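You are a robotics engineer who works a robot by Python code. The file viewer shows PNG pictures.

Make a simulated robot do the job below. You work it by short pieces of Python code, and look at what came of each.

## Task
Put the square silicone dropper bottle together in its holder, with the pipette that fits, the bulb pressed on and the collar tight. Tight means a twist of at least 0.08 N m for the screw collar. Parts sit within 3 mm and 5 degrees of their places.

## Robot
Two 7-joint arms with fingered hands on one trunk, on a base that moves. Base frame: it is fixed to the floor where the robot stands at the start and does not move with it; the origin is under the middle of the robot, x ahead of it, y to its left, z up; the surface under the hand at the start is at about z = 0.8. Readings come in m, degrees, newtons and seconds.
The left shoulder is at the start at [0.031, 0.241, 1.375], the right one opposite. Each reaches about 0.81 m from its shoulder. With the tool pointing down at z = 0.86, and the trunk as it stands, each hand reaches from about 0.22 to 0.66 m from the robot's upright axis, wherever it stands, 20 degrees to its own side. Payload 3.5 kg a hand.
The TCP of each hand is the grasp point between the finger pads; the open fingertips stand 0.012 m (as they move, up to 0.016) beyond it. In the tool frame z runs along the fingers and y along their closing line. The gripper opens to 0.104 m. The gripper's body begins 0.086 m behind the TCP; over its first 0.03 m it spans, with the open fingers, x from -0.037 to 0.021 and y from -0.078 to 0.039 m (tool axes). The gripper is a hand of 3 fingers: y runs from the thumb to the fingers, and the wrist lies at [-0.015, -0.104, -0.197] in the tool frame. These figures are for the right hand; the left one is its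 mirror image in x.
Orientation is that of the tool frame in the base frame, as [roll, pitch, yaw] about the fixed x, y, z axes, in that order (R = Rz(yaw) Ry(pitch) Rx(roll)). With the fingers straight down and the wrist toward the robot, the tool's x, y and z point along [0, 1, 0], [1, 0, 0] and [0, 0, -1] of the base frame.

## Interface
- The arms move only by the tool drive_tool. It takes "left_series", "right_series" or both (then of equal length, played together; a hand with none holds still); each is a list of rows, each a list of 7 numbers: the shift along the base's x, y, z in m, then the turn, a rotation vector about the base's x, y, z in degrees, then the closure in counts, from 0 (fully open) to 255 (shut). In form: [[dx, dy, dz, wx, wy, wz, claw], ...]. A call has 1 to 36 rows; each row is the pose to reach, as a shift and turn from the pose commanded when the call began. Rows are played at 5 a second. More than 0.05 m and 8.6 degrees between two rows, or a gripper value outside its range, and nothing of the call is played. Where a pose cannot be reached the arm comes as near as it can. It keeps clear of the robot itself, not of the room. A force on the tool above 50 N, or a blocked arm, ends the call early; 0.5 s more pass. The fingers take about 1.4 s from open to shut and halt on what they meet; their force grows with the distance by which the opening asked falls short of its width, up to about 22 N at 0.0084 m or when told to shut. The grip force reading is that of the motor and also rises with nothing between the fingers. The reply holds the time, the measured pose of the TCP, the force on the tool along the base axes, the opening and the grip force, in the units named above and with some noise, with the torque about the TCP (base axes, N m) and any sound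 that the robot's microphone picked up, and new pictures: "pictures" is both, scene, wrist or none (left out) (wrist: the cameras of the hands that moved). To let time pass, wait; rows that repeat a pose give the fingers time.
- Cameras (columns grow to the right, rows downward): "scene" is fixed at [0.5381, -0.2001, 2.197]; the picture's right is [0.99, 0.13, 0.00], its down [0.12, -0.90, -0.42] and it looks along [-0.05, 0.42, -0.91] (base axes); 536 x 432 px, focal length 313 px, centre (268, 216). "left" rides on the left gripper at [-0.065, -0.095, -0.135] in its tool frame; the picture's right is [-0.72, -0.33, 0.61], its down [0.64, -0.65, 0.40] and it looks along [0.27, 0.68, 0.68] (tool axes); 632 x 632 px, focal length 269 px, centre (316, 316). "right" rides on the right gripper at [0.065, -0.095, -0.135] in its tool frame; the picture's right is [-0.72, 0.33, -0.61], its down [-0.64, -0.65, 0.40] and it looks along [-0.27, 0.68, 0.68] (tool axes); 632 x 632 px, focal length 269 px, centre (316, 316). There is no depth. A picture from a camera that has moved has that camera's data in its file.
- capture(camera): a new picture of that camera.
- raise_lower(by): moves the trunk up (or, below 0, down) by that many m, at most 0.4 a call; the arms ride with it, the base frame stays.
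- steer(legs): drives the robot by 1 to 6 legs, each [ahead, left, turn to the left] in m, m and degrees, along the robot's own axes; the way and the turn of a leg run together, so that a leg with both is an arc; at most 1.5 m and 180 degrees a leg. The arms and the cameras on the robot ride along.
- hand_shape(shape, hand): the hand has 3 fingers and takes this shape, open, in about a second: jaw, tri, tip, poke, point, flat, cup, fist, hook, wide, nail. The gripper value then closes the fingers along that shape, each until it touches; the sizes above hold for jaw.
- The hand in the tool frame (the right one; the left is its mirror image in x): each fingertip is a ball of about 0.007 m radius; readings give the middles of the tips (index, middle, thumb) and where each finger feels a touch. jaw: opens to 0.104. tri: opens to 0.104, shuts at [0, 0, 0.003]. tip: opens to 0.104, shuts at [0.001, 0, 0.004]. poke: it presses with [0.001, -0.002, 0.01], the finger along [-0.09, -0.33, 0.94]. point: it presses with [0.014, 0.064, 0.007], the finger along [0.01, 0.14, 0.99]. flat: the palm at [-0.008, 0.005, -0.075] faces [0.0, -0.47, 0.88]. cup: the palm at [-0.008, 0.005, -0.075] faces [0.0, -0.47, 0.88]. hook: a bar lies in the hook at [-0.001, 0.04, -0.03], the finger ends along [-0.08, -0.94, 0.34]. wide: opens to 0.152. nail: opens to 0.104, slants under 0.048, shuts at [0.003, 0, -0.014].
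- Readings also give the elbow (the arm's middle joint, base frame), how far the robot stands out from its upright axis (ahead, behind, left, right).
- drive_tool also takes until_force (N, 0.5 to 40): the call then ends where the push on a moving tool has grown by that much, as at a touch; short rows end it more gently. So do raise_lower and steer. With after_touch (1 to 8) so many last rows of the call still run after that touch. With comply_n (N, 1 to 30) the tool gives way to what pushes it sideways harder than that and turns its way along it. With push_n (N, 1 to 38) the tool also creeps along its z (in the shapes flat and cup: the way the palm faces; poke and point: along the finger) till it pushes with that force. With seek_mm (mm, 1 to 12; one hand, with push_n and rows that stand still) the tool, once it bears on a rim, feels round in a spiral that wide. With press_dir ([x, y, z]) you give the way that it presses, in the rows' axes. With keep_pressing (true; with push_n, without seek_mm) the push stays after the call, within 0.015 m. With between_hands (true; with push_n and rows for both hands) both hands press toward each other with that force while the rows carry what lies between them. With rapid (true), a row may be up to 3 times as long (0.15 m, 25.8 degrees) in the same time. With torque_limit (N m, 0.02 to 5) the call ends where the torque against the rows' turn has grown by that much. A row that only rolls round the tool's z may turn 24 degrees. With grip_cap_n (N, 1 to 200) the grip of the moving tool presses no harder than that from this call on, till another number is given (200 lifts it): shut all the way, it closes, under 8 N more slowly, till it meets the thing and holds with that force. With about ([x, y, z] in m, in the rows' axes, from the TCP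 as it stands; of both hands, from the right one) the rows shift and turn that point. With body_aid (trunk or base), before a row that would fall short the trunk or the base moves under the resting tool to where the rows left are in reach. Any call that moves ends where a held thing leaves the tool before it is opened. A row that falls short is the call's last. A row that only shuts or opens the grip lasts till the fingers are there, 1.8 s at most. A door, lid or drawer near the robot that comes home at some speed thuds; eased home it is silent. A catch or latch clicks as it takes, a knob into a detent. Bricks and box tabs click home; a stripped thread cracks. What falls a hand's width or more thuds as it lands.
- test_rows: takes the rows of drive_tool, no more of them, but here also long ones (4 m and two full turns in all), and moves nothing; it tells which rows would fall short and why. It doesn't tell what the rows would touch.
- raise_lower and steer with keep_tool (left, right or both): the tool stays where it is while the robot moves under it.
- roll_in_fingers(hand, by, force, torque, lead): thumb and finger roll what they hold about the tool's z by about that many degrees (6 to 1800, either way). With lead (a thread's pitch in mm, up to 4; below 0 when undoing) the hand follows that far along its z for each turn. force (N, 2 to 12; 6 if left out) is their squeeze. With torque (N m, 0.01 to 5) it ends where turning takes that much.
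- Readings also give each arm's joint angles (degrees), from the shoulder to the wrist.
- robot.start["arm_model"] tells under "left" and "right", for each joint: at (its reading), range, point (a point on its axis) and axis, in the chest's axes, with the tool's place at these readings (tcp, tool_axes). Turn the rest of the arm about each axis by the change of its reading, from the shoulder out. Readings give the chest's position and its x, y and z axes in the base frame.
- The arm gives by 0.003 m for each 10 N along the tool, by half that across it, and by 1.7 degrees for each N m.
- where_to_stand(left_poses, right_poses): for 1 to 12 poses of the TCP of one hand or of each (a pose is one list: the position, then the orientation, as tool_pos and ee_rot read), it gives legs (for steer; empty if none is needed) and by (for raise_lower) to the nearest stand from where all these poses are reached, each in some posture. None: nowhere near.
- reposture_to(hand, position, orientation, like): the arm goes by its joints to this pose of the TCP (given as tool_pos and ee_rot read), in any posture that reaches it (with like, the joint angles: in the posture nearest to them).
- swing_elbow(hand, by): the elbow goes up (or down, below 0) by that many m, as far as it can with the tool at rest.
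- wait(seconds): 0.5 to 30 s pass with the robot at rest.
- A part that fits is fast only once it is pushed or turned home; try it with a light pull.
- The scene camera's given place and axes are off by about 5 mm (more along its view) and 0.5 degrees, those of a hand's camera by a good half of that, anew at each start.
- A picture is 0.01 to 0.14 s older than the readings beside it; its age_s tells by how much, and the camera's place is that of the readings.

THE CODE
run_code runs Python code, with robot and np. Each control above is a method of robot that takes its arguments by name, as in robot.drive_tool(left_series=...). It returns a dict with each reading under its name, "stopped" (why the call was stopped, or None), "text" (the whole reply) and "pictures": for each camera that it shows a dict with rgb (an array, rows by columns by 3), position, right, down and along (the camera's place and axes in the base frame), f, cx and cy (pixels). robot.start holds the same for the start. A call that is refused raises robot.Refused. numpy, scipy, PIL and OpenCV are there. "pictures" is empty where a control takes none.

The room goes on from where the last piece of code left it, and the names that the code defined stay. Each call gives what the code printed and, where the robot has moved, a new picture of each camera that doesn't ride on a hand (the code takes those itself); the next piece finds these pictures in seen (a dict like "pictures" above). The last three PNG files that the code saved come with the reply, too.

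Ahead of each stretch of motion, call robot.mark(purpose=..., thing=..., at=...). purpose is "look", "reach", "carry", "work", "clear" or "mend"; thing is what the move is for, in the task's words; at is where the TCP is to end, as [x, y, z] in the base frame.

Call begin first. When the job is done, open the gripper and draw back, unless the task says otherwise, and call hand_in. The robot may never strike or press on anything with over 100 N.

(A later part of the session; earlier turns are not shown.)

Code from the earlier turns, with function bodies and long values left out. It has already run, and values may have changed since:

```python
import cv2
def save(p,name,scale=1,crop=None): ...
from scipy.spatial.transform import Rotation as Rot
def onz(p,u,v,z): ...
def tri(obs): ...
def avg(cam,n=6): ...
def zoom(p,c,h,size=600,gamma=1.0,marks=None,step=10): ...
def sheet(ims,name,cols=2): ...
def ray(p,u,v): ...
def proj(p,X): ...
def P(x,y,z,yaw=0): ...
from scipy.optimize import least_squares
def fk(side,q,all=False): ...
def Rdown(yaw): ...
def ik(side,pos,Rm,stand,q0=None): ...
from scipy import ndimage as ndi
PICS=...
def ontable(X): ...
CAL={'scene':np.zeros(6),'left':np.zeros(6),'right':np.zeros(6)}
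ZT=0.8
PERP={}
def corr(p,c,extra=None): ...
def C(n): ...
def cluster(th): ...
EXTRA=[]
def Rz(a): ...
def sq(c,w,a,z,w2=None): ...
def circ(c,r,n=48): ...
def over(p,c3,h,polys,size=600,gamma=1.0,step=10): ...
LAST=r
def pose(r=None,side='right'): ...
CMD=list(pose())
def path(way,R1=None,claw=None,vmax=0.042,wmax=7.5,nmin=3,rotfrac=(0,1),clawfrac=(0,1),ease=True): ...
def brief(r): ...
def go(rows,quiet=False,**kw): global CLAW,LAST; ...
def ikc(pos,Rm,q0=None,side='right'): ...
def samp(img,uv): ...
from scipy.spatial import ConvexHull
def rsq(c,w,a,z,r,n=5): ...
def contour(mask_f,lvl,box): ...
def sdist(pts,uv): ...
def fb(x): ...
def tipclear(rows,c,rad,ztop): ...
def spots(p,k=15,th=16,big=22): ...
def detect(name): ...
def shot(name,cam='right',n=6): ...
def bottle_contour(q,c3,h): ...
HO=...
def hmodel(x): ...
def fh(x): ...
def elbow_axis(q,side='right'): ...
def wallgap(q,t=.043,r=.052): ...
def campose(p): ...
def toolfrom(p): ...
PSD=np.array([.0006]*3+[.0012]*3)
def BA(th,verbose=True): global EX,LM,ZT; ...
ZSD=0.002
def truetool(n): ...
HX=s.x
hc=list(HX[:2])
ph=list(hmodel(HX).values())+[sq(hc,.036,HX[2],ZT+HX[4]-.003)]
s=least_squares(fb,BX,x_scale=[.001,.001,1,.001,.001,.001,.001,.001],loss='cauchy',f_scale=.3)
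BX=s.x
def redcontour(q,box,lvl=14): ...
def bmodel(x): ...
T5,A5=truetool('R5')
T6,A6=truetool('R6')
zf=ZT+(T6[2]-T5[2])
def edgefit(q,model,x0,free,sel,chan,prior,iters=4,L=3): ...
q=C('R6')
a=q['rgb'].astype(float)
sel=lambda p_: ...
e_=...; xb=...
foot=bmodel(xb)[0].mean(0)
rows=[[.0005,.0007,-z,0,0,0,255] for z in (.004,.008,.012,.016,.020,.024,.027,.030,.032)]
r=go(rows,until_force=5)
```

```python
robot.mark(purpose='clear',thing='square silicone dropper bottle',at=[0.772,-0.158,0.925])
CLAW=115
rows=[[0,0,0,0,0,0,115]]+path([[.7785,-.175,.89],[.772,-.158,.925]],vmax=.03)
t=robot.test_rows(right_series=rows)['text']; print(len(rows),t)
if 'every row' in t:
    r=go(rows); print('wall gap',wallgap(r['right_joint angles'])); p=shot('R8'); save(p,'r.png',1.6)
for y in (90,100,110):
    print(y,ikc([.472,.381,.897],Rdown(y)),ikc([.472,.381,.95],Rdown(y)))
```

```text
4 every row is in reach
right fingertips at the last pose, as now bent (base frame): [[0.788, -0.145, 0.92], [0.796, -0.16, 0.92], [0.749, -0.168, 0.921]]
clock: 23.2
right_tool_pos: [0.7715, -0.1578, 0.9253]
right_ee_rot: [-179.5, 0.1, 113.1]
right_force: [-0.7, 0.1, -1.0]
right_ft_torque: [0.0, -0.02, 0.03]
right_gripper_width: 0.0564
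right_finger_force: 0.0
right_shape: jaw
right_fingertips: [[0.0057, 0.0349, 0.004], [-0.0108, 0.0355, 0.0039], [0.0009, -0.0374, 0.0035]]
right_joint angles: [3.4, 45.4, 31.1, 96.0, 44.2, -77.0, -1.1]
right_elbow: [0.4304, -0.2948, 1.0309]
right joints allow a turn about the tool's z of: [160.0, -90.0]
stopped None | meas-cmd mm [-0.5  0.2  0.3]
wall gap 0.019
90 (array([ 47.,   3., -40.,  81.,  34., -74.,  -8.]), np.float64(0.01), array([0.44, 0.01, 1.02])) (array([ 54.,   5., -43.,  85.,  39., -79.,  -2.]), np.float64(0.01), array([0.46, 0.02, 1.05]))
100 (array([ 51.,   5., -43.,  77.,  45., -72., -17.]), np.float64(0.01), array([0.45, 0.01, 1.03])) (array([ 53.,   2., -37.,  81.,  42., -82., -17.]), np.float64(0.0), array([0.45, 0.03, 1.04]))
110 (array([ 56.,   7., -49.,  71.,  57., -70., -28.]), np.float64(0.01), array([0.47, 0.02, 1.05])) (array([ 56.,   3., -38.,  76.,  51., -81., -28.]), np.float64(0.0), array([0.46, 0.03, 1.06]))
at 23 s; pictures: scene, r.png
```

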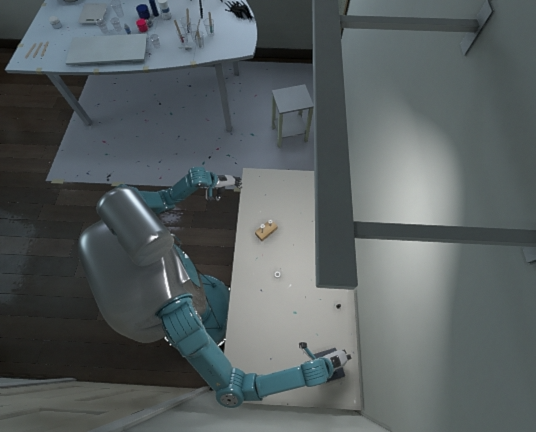

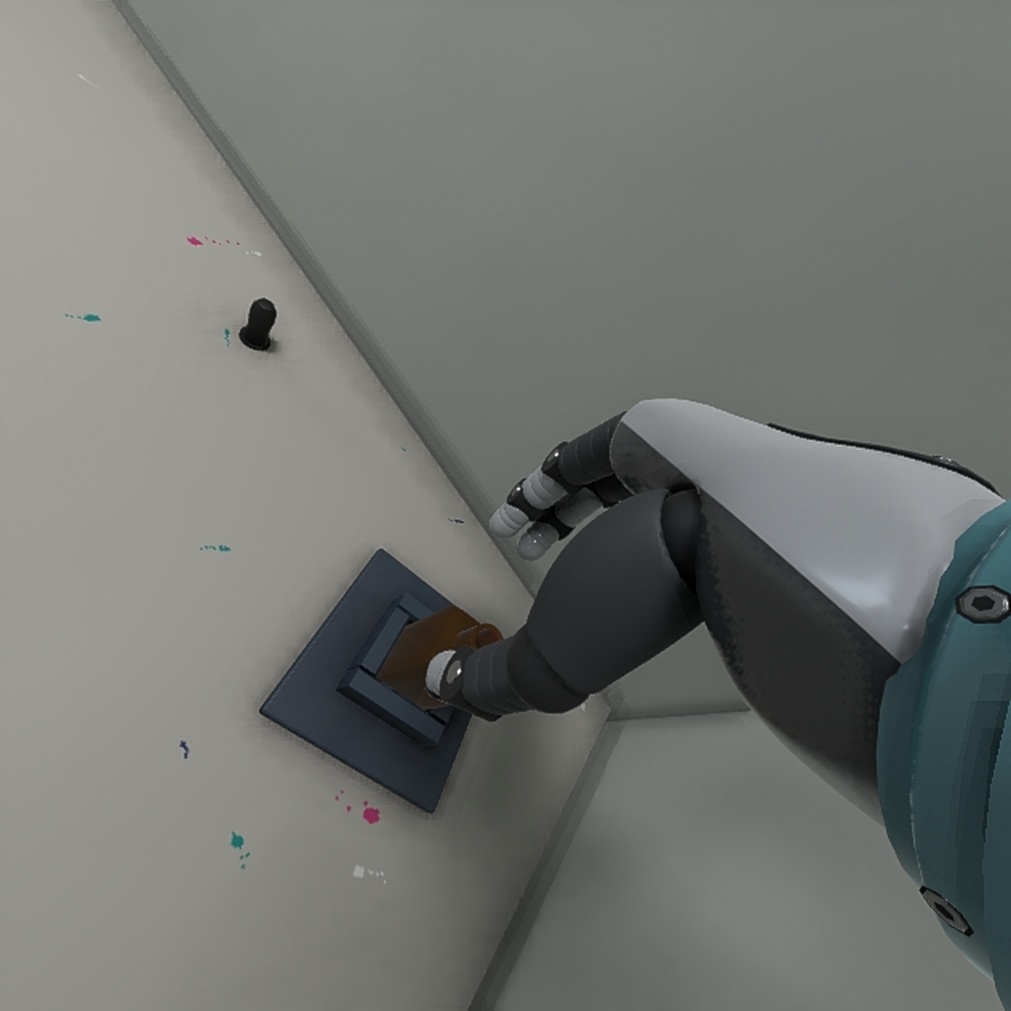

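```python
EXTRA[:]=[{'L1':(512.8,259.5),'L2':(493.8,173),'R1':(181.5,272.4),'R2':(216.3,207),'R3':(227,40.5)},
 {'L1':(514,264.7),'L2':(496,183.3),'R1':(179.4,276.3),'R2':(212.3,213.7)},
 {'L1':(558.3,262),'L2':(556.7,150.3),'R1':(168.3,287.3),'R2':(205.5,214)},
 {'L1':(558.7,268.7),'L2':(557.4,164.5),'R1':(165.8,291.8),'R2':(200.6,221.8)},
 {'L1':(563.5,328.5),'L2':(565,267.5),'R1':(123,319.5),'R2':(140,265.3),'R3':(149.3,59.7)}]
BA(0.003,False);BA(0.002); print(EX)
PS=EX[0].copy(); PF=EX[1].copy(); PL=EX[2].copy()
def rel(T,Rm,X): return Rm.T@(np.array(X)-T)
Rp=Rdown(100); Tp=np.array([PS[0],PS[1],PF[2]+.012])-Rp@np.array([-.0025,.001,0]); print(Tp,'long in tool',rel(Tp,Rp,PL))
robot.mark(purpose='reach',thing='the pipette that fits (the short one)',at=list(Tp))
rows=path([[.73,0,.942],[.61,.24,.948],[.505,.36,.94],Tp+[0,0,.018]],Rp,claw=185,rotfrac=(.12,.9),clawfrac=(.2,.8),vmax=.046,wmax=8)
t=robot.test_rows(right_series=rows)['text']; print(len(rows),t)
for w in rows[-7:]: print(rel(CMD[0]+w[:3],Rot.from_rotvec(w[3:6],degrees=True).as_matrix()@CMD[1],PL))
if 'every row' in t:
    r=go(rows); p=shot('R9'); l=shot('L9','left'); save(p,'r.png',1.6)
    sheet([over(C('R9'),PS,55,[PS,PF],900),over(C('L9'),PS,55,[PS,PF],900)],'a.png')
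```

```text
scene [ 0.05  0.43 -5.03] [ 0.16  0.01 -0.05] sd [5.01 4.02 1.89] [0.16 0.19 0.12]
left [-1.27 -2.91  3.49] [ 0.07 -0.03 -0.04] sd [1.03 0.79 1.03] [0.06 0.06 0.07]
right [-0.5   1.49  1.33] [ 0.25 -0.05 -0.09] sd [0.89 0.69 0.95] [0.05 0.05 0.05]
ZT 0.8008953126161801 0.0013267589355229125 66
R4 10 0.03 [ 0.25 -0.36  0.32] [ 0.063 -0.006 -0.036]
R5 11 0.04 [0.31 0.01 0.7 ] [-0.021  0.031 -0.038]
R6 27 0.03 [ 0.7  -0.47 -0.17] [0.043 0.004 0.008]
R7 25 0.03 [-0.36  0.74 -0.09] [-0.003 -0.014 -0.003]
R8 25 0.03 [-0.68 -0.58 -0.2 ] [-0.02  -0.041 -0.002]
[[0.473  0.383  0.8967]
 [0.4729 0.383  0.885 ]
 [0.4426 0.3442 0.9244]
 [0.4417 0.344  0.9131]
 [0.405  0.3422 0.8361]]
[0.4707 0.3815 0.897 ] long in tool [ 0.0341 -0.0319 -0.0274]
19 every row is in reach
right fingertips at the last pose, as now bent (base frame): [[0.458, 0.414, 0.91], [0.475, 0.418, 0.91], [0.477, 0.344, 0.911]]
[0.152  0.0567 0.0232]
[0.1199 0.0406 0.0219]
[0.0936 0.0228 0.0198]
[0.0733 0.006  0.0172]
[ 0.0574 -0.0118  0.0127]
[ 0.044  -0.024   0.0007]
[ 0.0341 -0.0319 -0.0094]
clock: 27.4
right_tool_pos: [0.4707, 0.3816, 0.9146]
right_ee_rot: [-179.8, -0.2, -169.9]
right_force: [0.1, -0.5, 0.2]
right_ft_torque: [-0.01, -0.01, -0.02]
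right_gripper_width: 0.0297
right_finger_force: 0.0
right_shape: jaw
right_fingertips: [[0.0059, 0.0216, 0.0037], [-0.0109, 0.0216, 0.0047], [-0.0004, -0.0222, 0.003]]
right_joint angles: [52.6, 5.2, -43.2, 78.3, 45.3, -74.2, -16.0]
right_elbow: [0.4569, 0.0164, 1.038]
right joints allow a turn about the tool's z of: [100.0, -50.0]
stopped None | meas-cmd mm [-0.   0.1 -0.4]
at 27 s; pictures: scene, r.png, a.png
```

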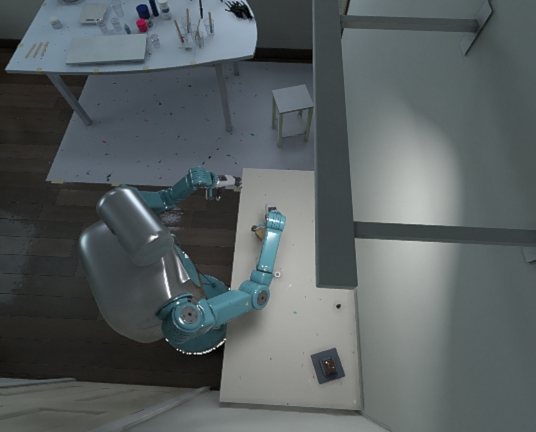

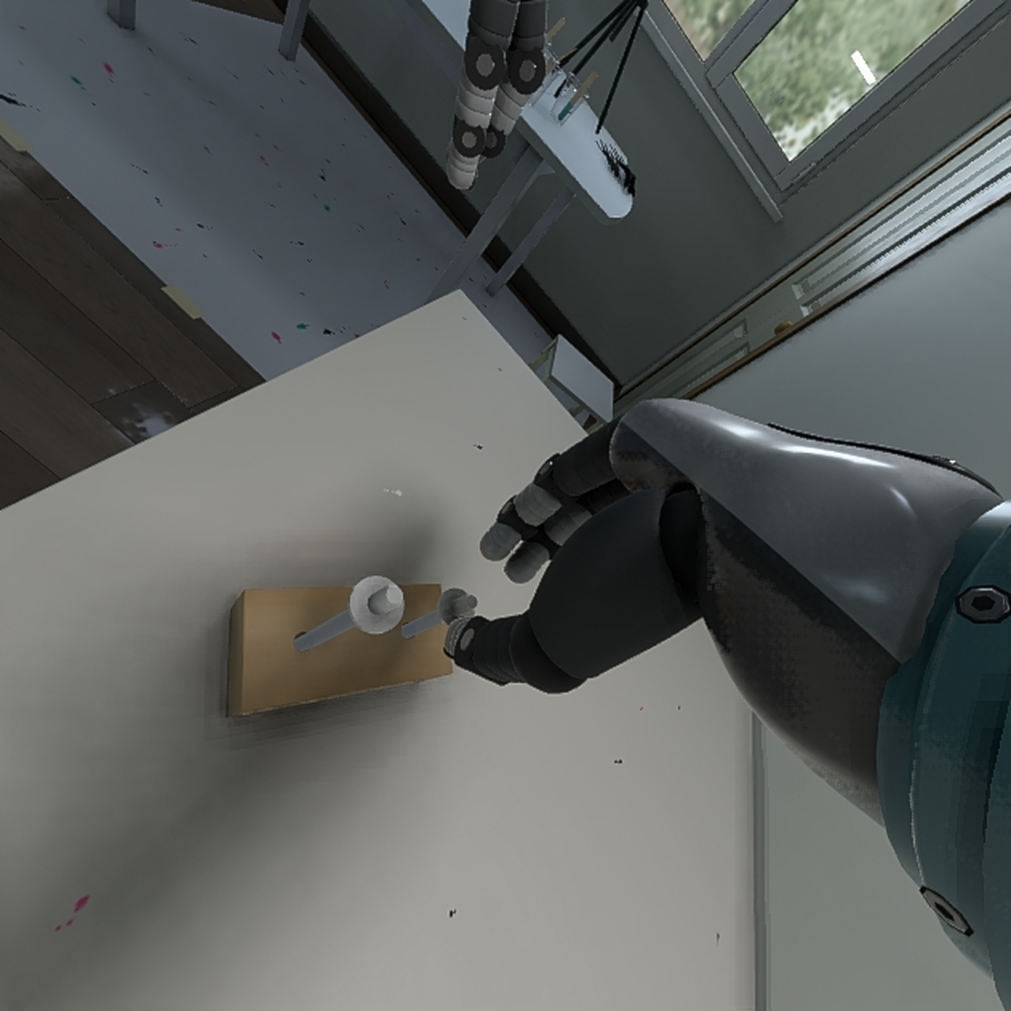

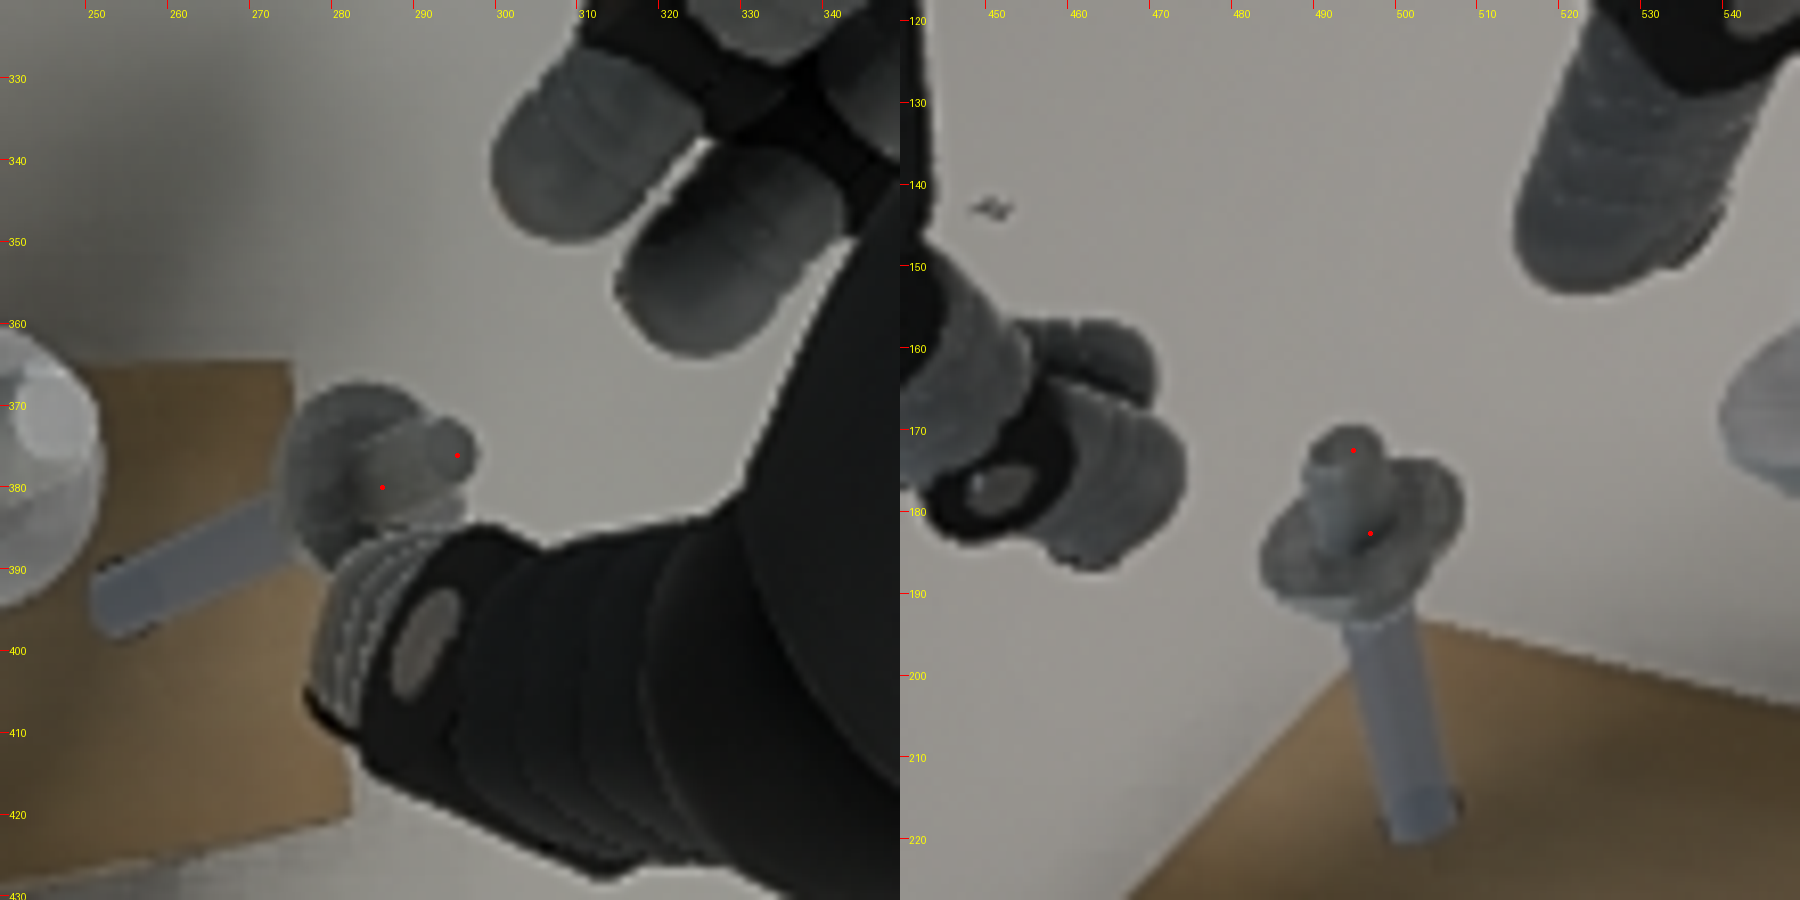

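```python
EXTRA[0].update({'R9':(294.6,375.3),'L9':(494.1,172.4)}); EXTRA[1].update({'R9':(285,379.4),'L9':(496,182.9)})
EXTRA[2].update({'R9':(246.3,371.3)}); EXTRA[3].update({'R9':(235.2,377.6)})
BA(0.003,False);BA(0.002); print(EX)
PS=EX[0].copy(); PF=EX[1].copy(); PL=EX[2].copy()
T9,A9=truetool('R9'); print('true tool',T9,'cmd',CMD[0],'stub in tool',rel(T9,A9,PS),rel(T9,A9,PF))
def ball(q,X,r):
    d=X-q['position']; d/=np.linalg.norm(d); u=np.cross(d,[0,0,1]);u/=np.linalg.norm(u);v=np.cross(d,u);t=np.linspace(0,2*np.pi,40,endpoint=False)
    return X+r*(np.outer(np.cos(t),u)+np.outer(np.sin(t),v))
tips=np.array(LAST['right_fingertips'])@A9.T+T9
sheet([over(C(n),T9+[0,0,-.01],48,[PS,PF,circ(PF,.0098),circ(PS,.0032)]+[ball(C(n),x,.007) for x in tips],900,gamma=.6) for n in ('R9','L9')],'a.png')
```

```text
scene [ 0.03  0.37 -5.25] [ 0.15 -0.   -0.05] sd [5.01 3.99 1.87] [0.16 0.19 0.12]
left [-1.18 -2.73  3.23] [ 0.03 -0.01 -0.03] sd [0.97 0.73 0.99] [0.06 0.06 0.06]
right [-0.44  1.74  1.22] [ 0.26 -0.05 -0.1 ] sd [0.86 0.64 0.93] [0.05 0.04 0.05]
ZT 0.8008638534852202 0.0013226362317137576 66
R6 27 0.03 [ 0.69 -0.53 -0.21] [0.035 0.007 0.009]
R7 25 0.03 [-0.38  0.69 -0.12] [-0.012 -0.012 -0.003]
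R8 25 0.03 [-0.7  -0.65 -0.25] [-0.028 -0.038 -0.002]
R9 17 0.06 [0.35 0.29 0.12] [ 0.053  0.001 -0.043]
L9 12 0.1 [ 0.17  0.13 -0.12] [-0.08   0.066  0.046]
[[0.4727 0.3829 0.8967]
 [0.4726 0.3829 0.8849]
 [0.4423 0.3441 0.9245]
 [0.4416 0.3438 0.9129]
 [0.4047 0.3421 0.836 ]]
true tool [0.4708 0.382  0.9155] cmd [0.4707 0.3815 0.915 ] stub in tool [-0.0021  0.0005  0.0188] [-0.002   0.0006  0.0306]
at 27 s; pictures: a.png
```

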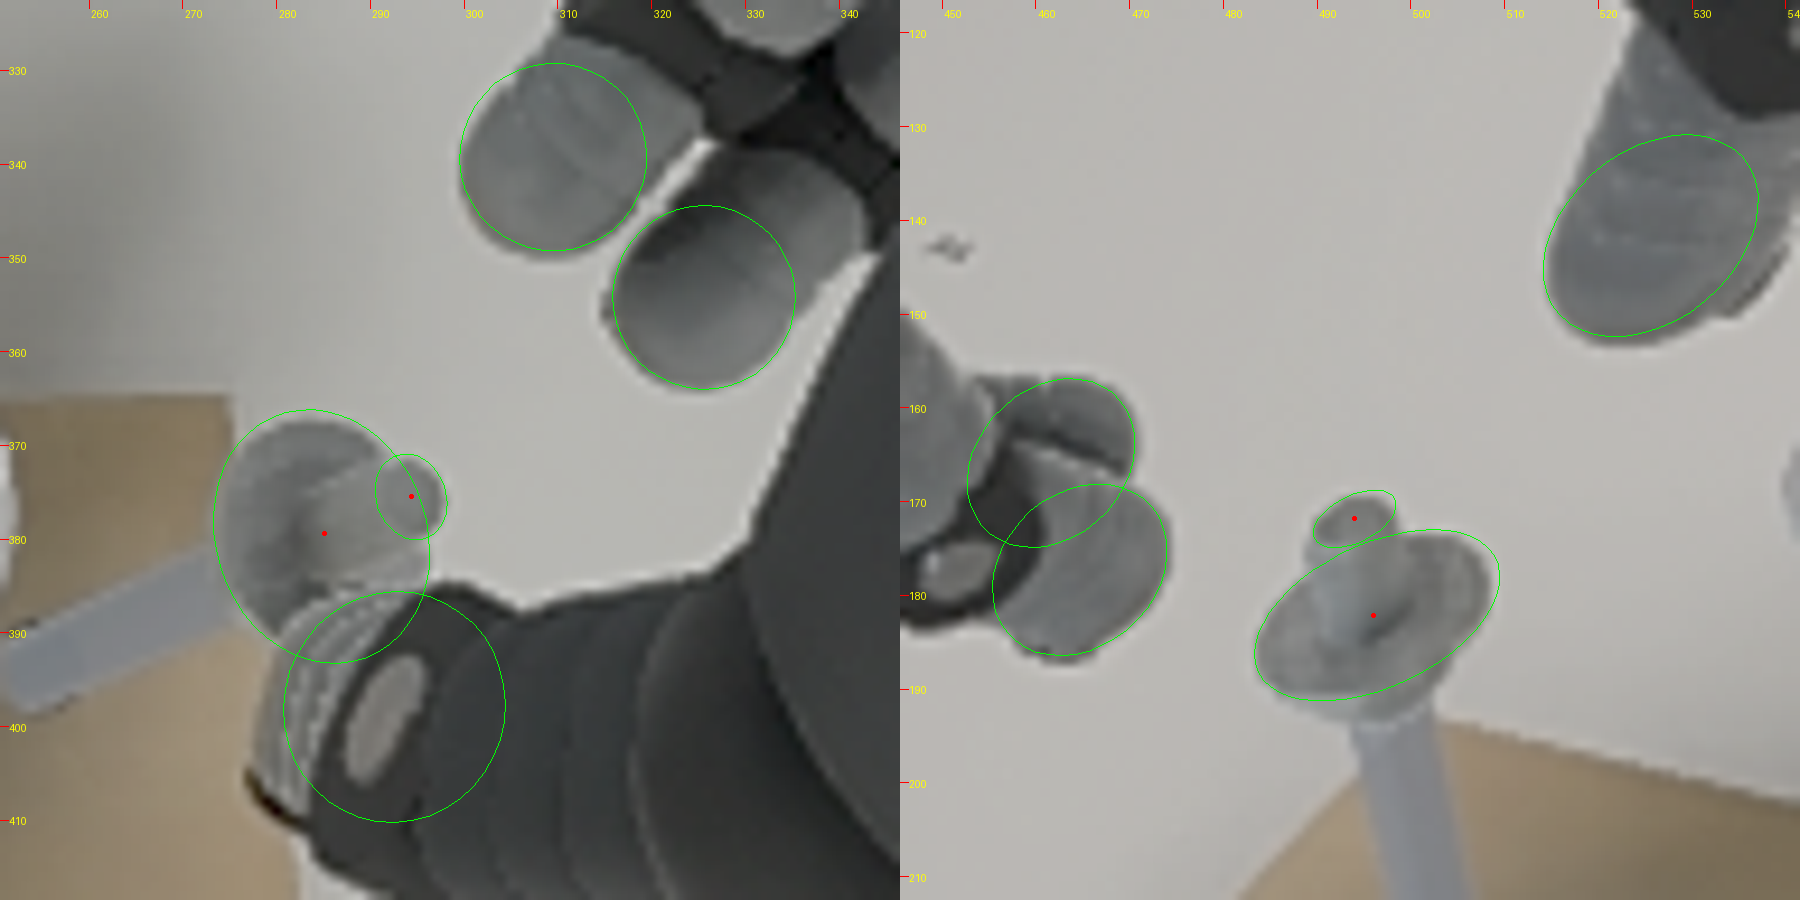

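```python
dxy=A9@np.array([0.0002,0.0,0]); 
rows=[[dxy[0],dxy[1],-z,0,0,0,c] for z,c in ((.006,190),(.012,198),(.016,206),(.018,212),(.018,255))]
r=go(rows,grip_cap_n=8)
p=shot('R10'); l=shot('L10','left')
sheet([over(C(n),PS,48,[PS,PF],900,gamma=.6) for n in ('R10','L10')],'a.png')
```

```text
clock: 30.0
right_tool_pos: [0.4706, 0.382, 0.8959]
right_ee_rot: [-179.9, -0.2, -169.9]
right_force: [-1.0, -0.2, 0.4]
right_ft_torque: [0.03, -0.02, -0.01]
right_gripper_width: 0.0027
right_finger_force: 5.2
right_shape: jaw
right_fingertips: [[0.0063, 0.0042, 0.0034], [-0.0114, 0.0071, 0.0034], [0.0002, -0.0058, 0.0018]]
right_touch: [[0.0013, 0.0046, 0.0047], [-0.0063, 0.0055, 0.0041], [-0.0005, -0.0009, 0.0018]]
right_joint angles: [51.1, 5.1, -43.6, 76.5, 44.9, -71.6, -17.5]
right_elbow: [0.4543, 0.0154, 1.0364]
right joints allow a turn about the tool's z of: [100.0, -50.0]
stopped None | meas-cmd mm [ 0.1  0.5 -1.1]
at 30 s; pictures: scene, a.png
```

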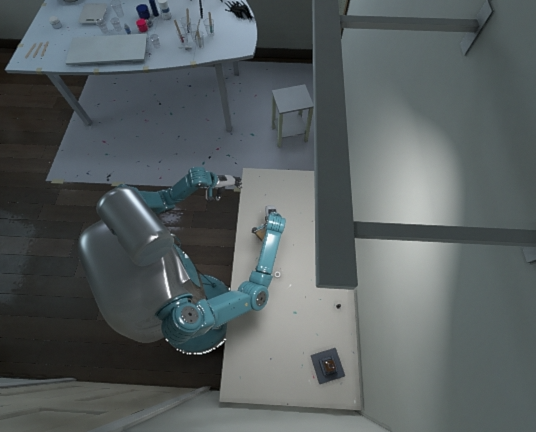

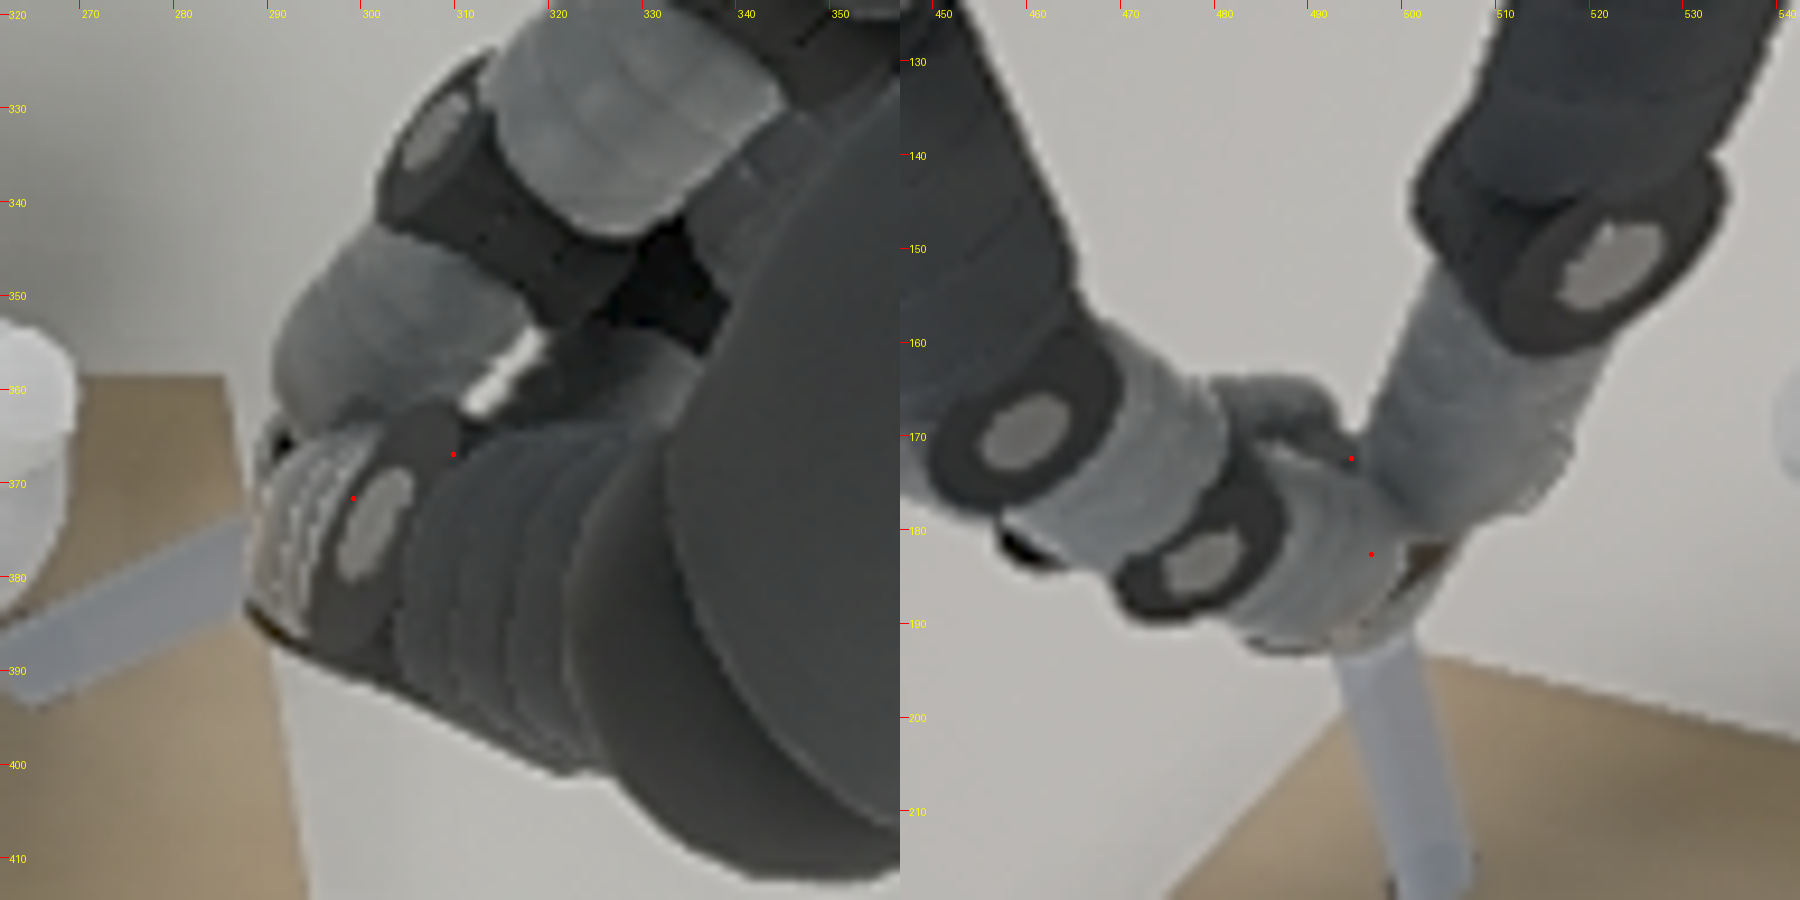

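```python
robot.mark(purpose='carry',thing='the pipette that fits, into the bottle',at=[0.779,-0.181,0.906])
rows=[[0,0,z,0,0,0,255] for z in (.005,.013,.023,.034,.045,.054,.06)]
r=go(rows)
p=shot('R11'); l=shot('L11','left')
sheet([over(C(n),PS+[0,0,.015],80,[],900,gamma=.7) for n in ('R11','L11')],'a.png')
```

```text
clock: 31.8
right_tool_pos: [0.4699, 0.3814, 0.9567]
right_ee_rot: [-179.9, -0.1, -169.9]
right_force: [-0.4, 0.1, 0.2]
right_ft_torque: [0.0, -0.02, 0.02]
right_gripper_width: 0.0021
right_finger_force: 7.7
right_shape: jaw
right_fingertips: [[0.0059, 0.003, 0.003], [-0.0122, 0.0067, 0.0041], [0.0013, -0.0049, 0.0022]]
right_touch: [-, [-0.0077, 0.0063, 0.0037], [-0.0006, -0.0001, 0.0031]]
right_joint angles: [55.7, 5.3, -41.9, 81.9, 46.6, -79.6, -13.0]
right_elbow: [0.4661, 0.0189, 1.0536]
right joints allow a turn about the tool's z of: [110.0, -60.0]
stopped None | meas-cmd mm [-0.6 -0.1 -0.3]
at 32 s; pictures: scene, a.png
```

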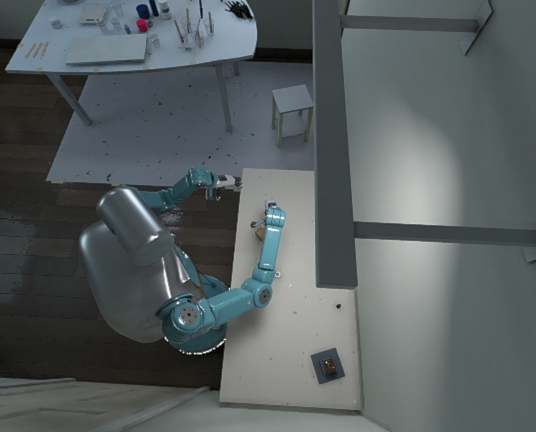

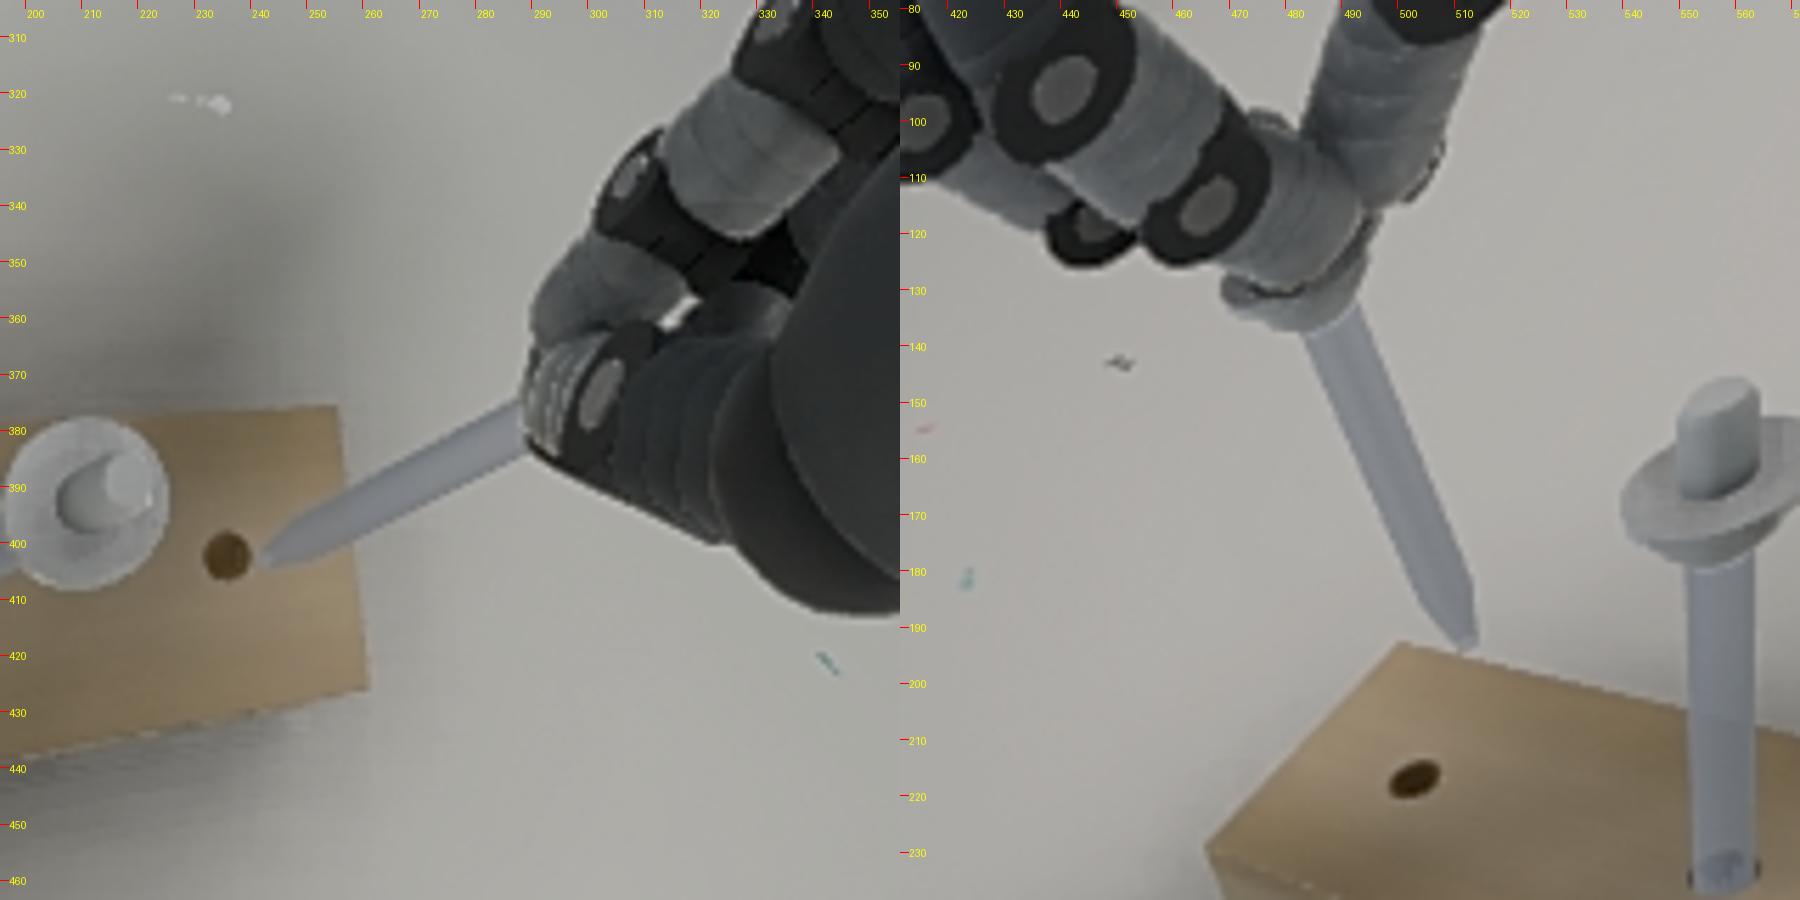

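```python
BA(0.002,False)
tip,e_=tri([(C('R11'),242.3,403),(C('L11'),512.2,193)]); T11,A11=truetool('R11'); print(tip,e_,'in tool',rel(T11,A11,tip))
def lineplane(q,a,b):
    o,d1=ray(q,*a);_,d2=ray(q,*b); n=np.cross(d1,d2); return o,n/np.linalg.norm(n)
o1,n1=lineplane(C('R11'),(288,379),(250,399)); o2,n2=lineplane(C('L11'),(488.4,136),(508.3,182.5))
ax=np.cross(n1,n2); ax/=np.linalg.norm(ax); ax*=-np.sign(ax[2]); axt=A11.T@ax; print('axis down in tool',axt,np.degrees(np.arccos(axt[2])))
tt=rel(T11,A11,tip)
for z in (0,.004,.012): print(z,tt+axt*(z-tt[2])/axt[2])
S5=avg('scene',8)
sheet([over(C('R8'),hc+[.86],50,[circ(hc+[ZT+.007+.0845],.0097),rsq(hc,.0345,23.1,ZT+.007+.0658,.0033)],900,gamma=.6),over(C('L11'),tip+[0,0,.04],55,[np.array([tip,tip-ax*.09])],900,gamma=.7)],'a.png')
```

```text
[0.4714 0.3732 0.8676] [array([-0.4,  0.2]), array([-0.4, -0.1])] in tool [ 0.0001 -0.0078  0.0897]
axis down in tool [ 0.0405 -0.1352  0.99  ] 8.115032673869456
0 [-0.0035  0.0045  0.    ]
0.004 [-0.0034  0.0039  0.004 ]
0.012 [-0.003   0.0028  0.012 ]
at 32 s; pictures: a.png
```

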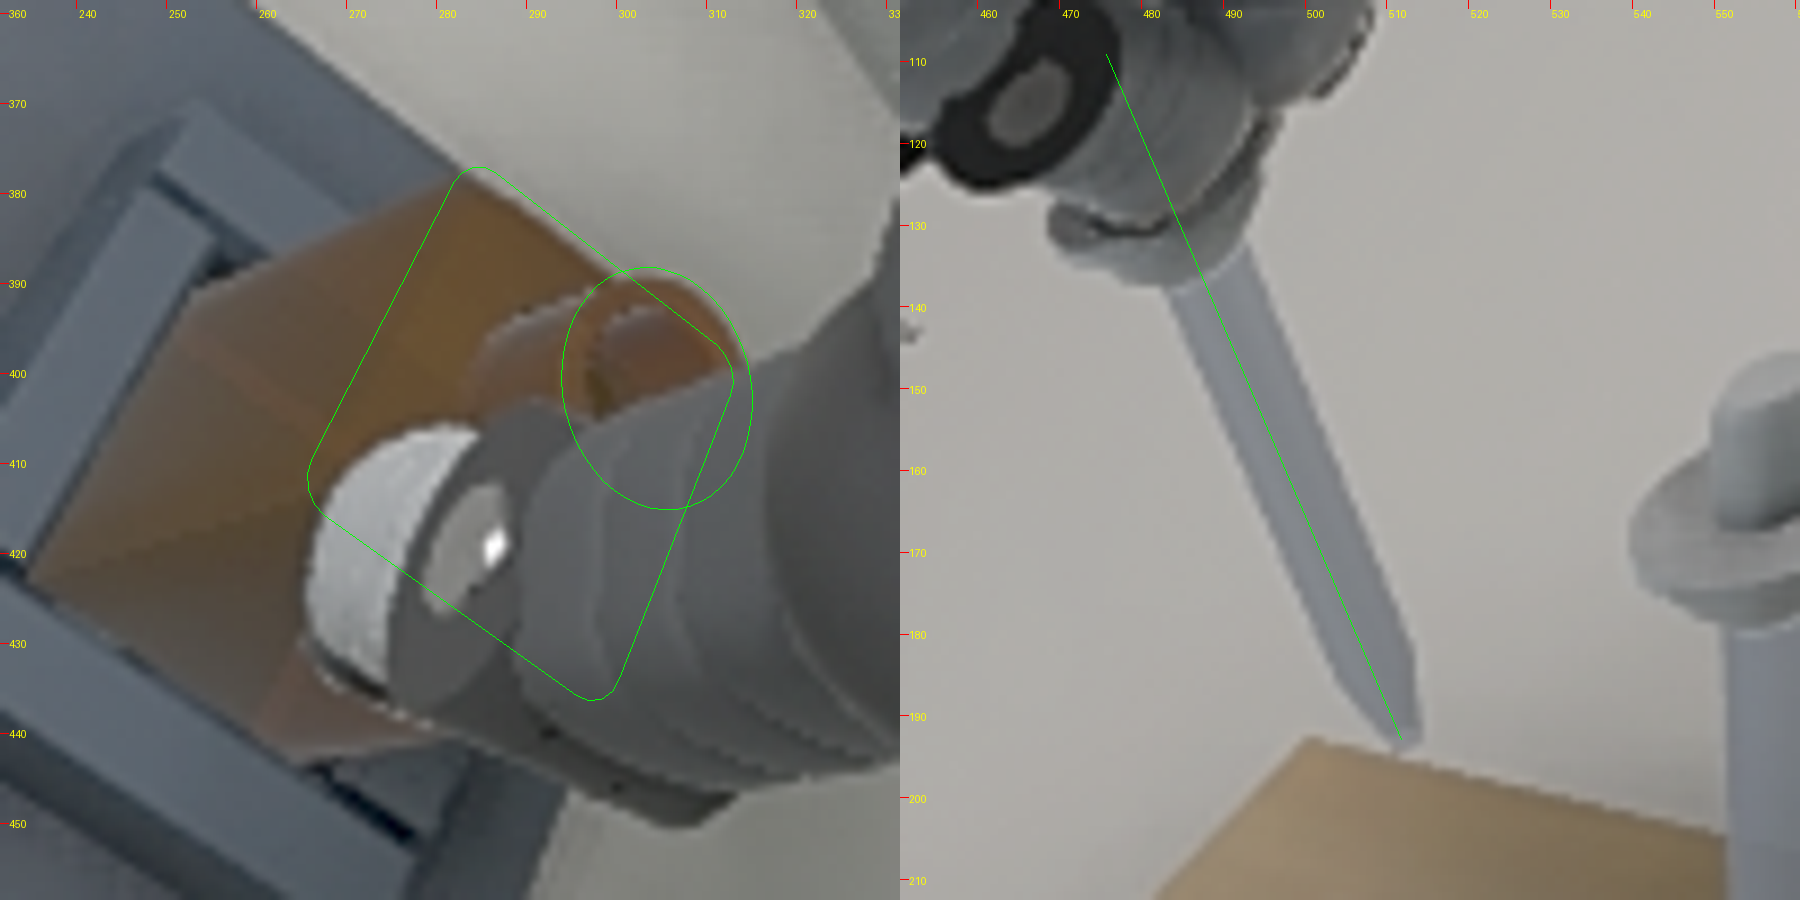

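```python
r=robot.wait(seconds=1.0); brief(r); LAST=r
l2=avg('left',6); p2=avg('right',6)
sheet([zoom(PICS['L11'][1],(497,155),50,600,.7),zoom(l2,(497,155),50,600,.7),zoom(PICS['R11'][1],(280,380),50,600,.7),zoom(p2,(280,380),50,600,.7)],'a.png')
```

```text
clock: 32.8
right_tool_pos: [0.4697, 0.3815, 0.9564]
right_ee_rot: [-179.9, -0.2, -169.9]
right_force: [-0.5, 0.4, -0.7]
right_mean force: [-0.16, 0.26, 0.18]
right_ft_torque: [0.03, -0.01, -0.01]
right_gripper_width: 0.001
right_finger_force: 5.6
right_shape: jaw
right_fingertips: [[0.0059, 0.003, 0.003], [-0.0112, 0.0075, 0.0041], [0.0013, -0.0049, 0.0022]]
right_touch: [[0.0022, 0.0032, 0.0033], [-0.0059, 0.0063, 0.004], [0.0002, 0.0013, 0.0022]]
right_joint angles: [55.7, 5.3, -41.9, 81.9, 46.6, -79.6, -13.0]
right_elbow: [0.4661, 0.0189, 1.0536]
at 33 s; pictures: scene, a.png
```

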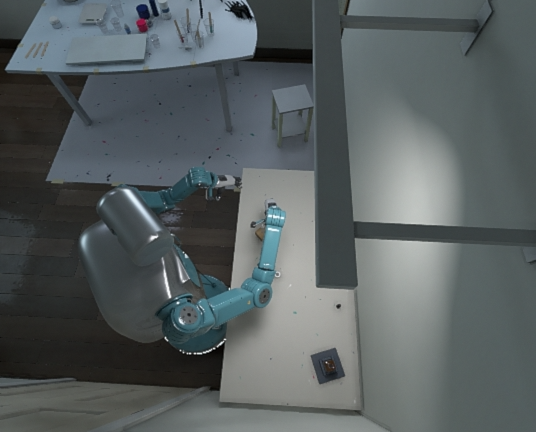

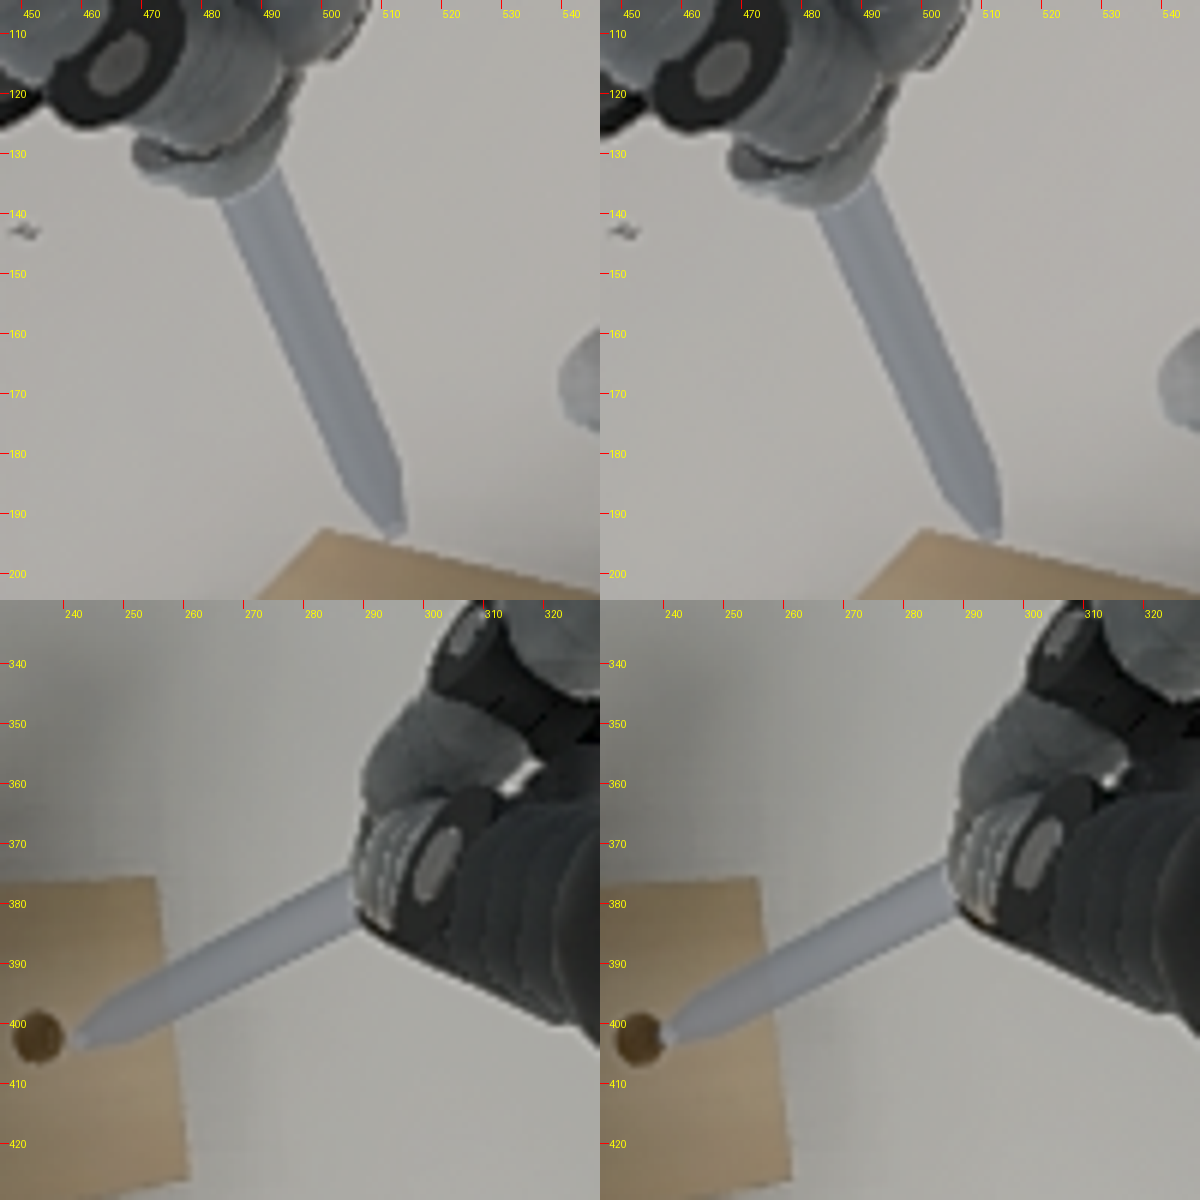

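```python
r=robot.wait(seconds=2.0); brief(r); LAST=r
p3=shot('R12'); l3=shot('L12','left')
sheet([zoom(l2,(497,155),50,600,.7),zoom(l3,(497,155),50,600,.7),zoom(p2,(280,380),50,600,.7),zoom(p3,(280,380),50,600,.7)],'a.png')
for a,b,sl in ((l2,l3,np.s_[140:200,480:520]),(p2,p3,np.s_[370:410,236:286])):
    print(cv2.phaseCorrelate(a['rgb'][sl].mean(2),b['rgb'][sl].mean(2)), abs(a['rgb'][sl].astype(int)-b['rgb'][sl]).max())
```

```text
clock: 34.8
right_tool_pos: [0.4697, 0.3815, 0.9564]
right_ee_rot: [-179.9, -0.2, -169.9]
right_force: [0.7, -0.4, -0.1]
right_mean force: [-0.03, -0.02, -0.05]
right_ft_torque: [0.0, 0.04, 0.03]
right_gripper_width: 0.001
right_finger_force: 5.8
right_shape: jaw
right_fingertips: [[0.0059, 0.003, 0.003], [-0.0112, 0.0075, 0.0041], [0.0013, -0.0049, 0.0022]]
right_touch: [[0.0026, 0.0035, 0.0028], [-0.0056, 0.0058, 0.0041], [-0.0006, 0.0012, 0.0035]]
right_joint angles: [55.7, 5.3, -41.9, 81.9, 46.6, -79.6, -13.0]
right_elbow: [0.4661, 0.0189, 1.0536]
((0.06576321212990877, 0.05991175316316344), 1.00423743448758) 20
((-0.06549962379581231, -0.02248342019858285), 0.9834293746235933) 14
at 35 s; pictures: scene, a.png
```

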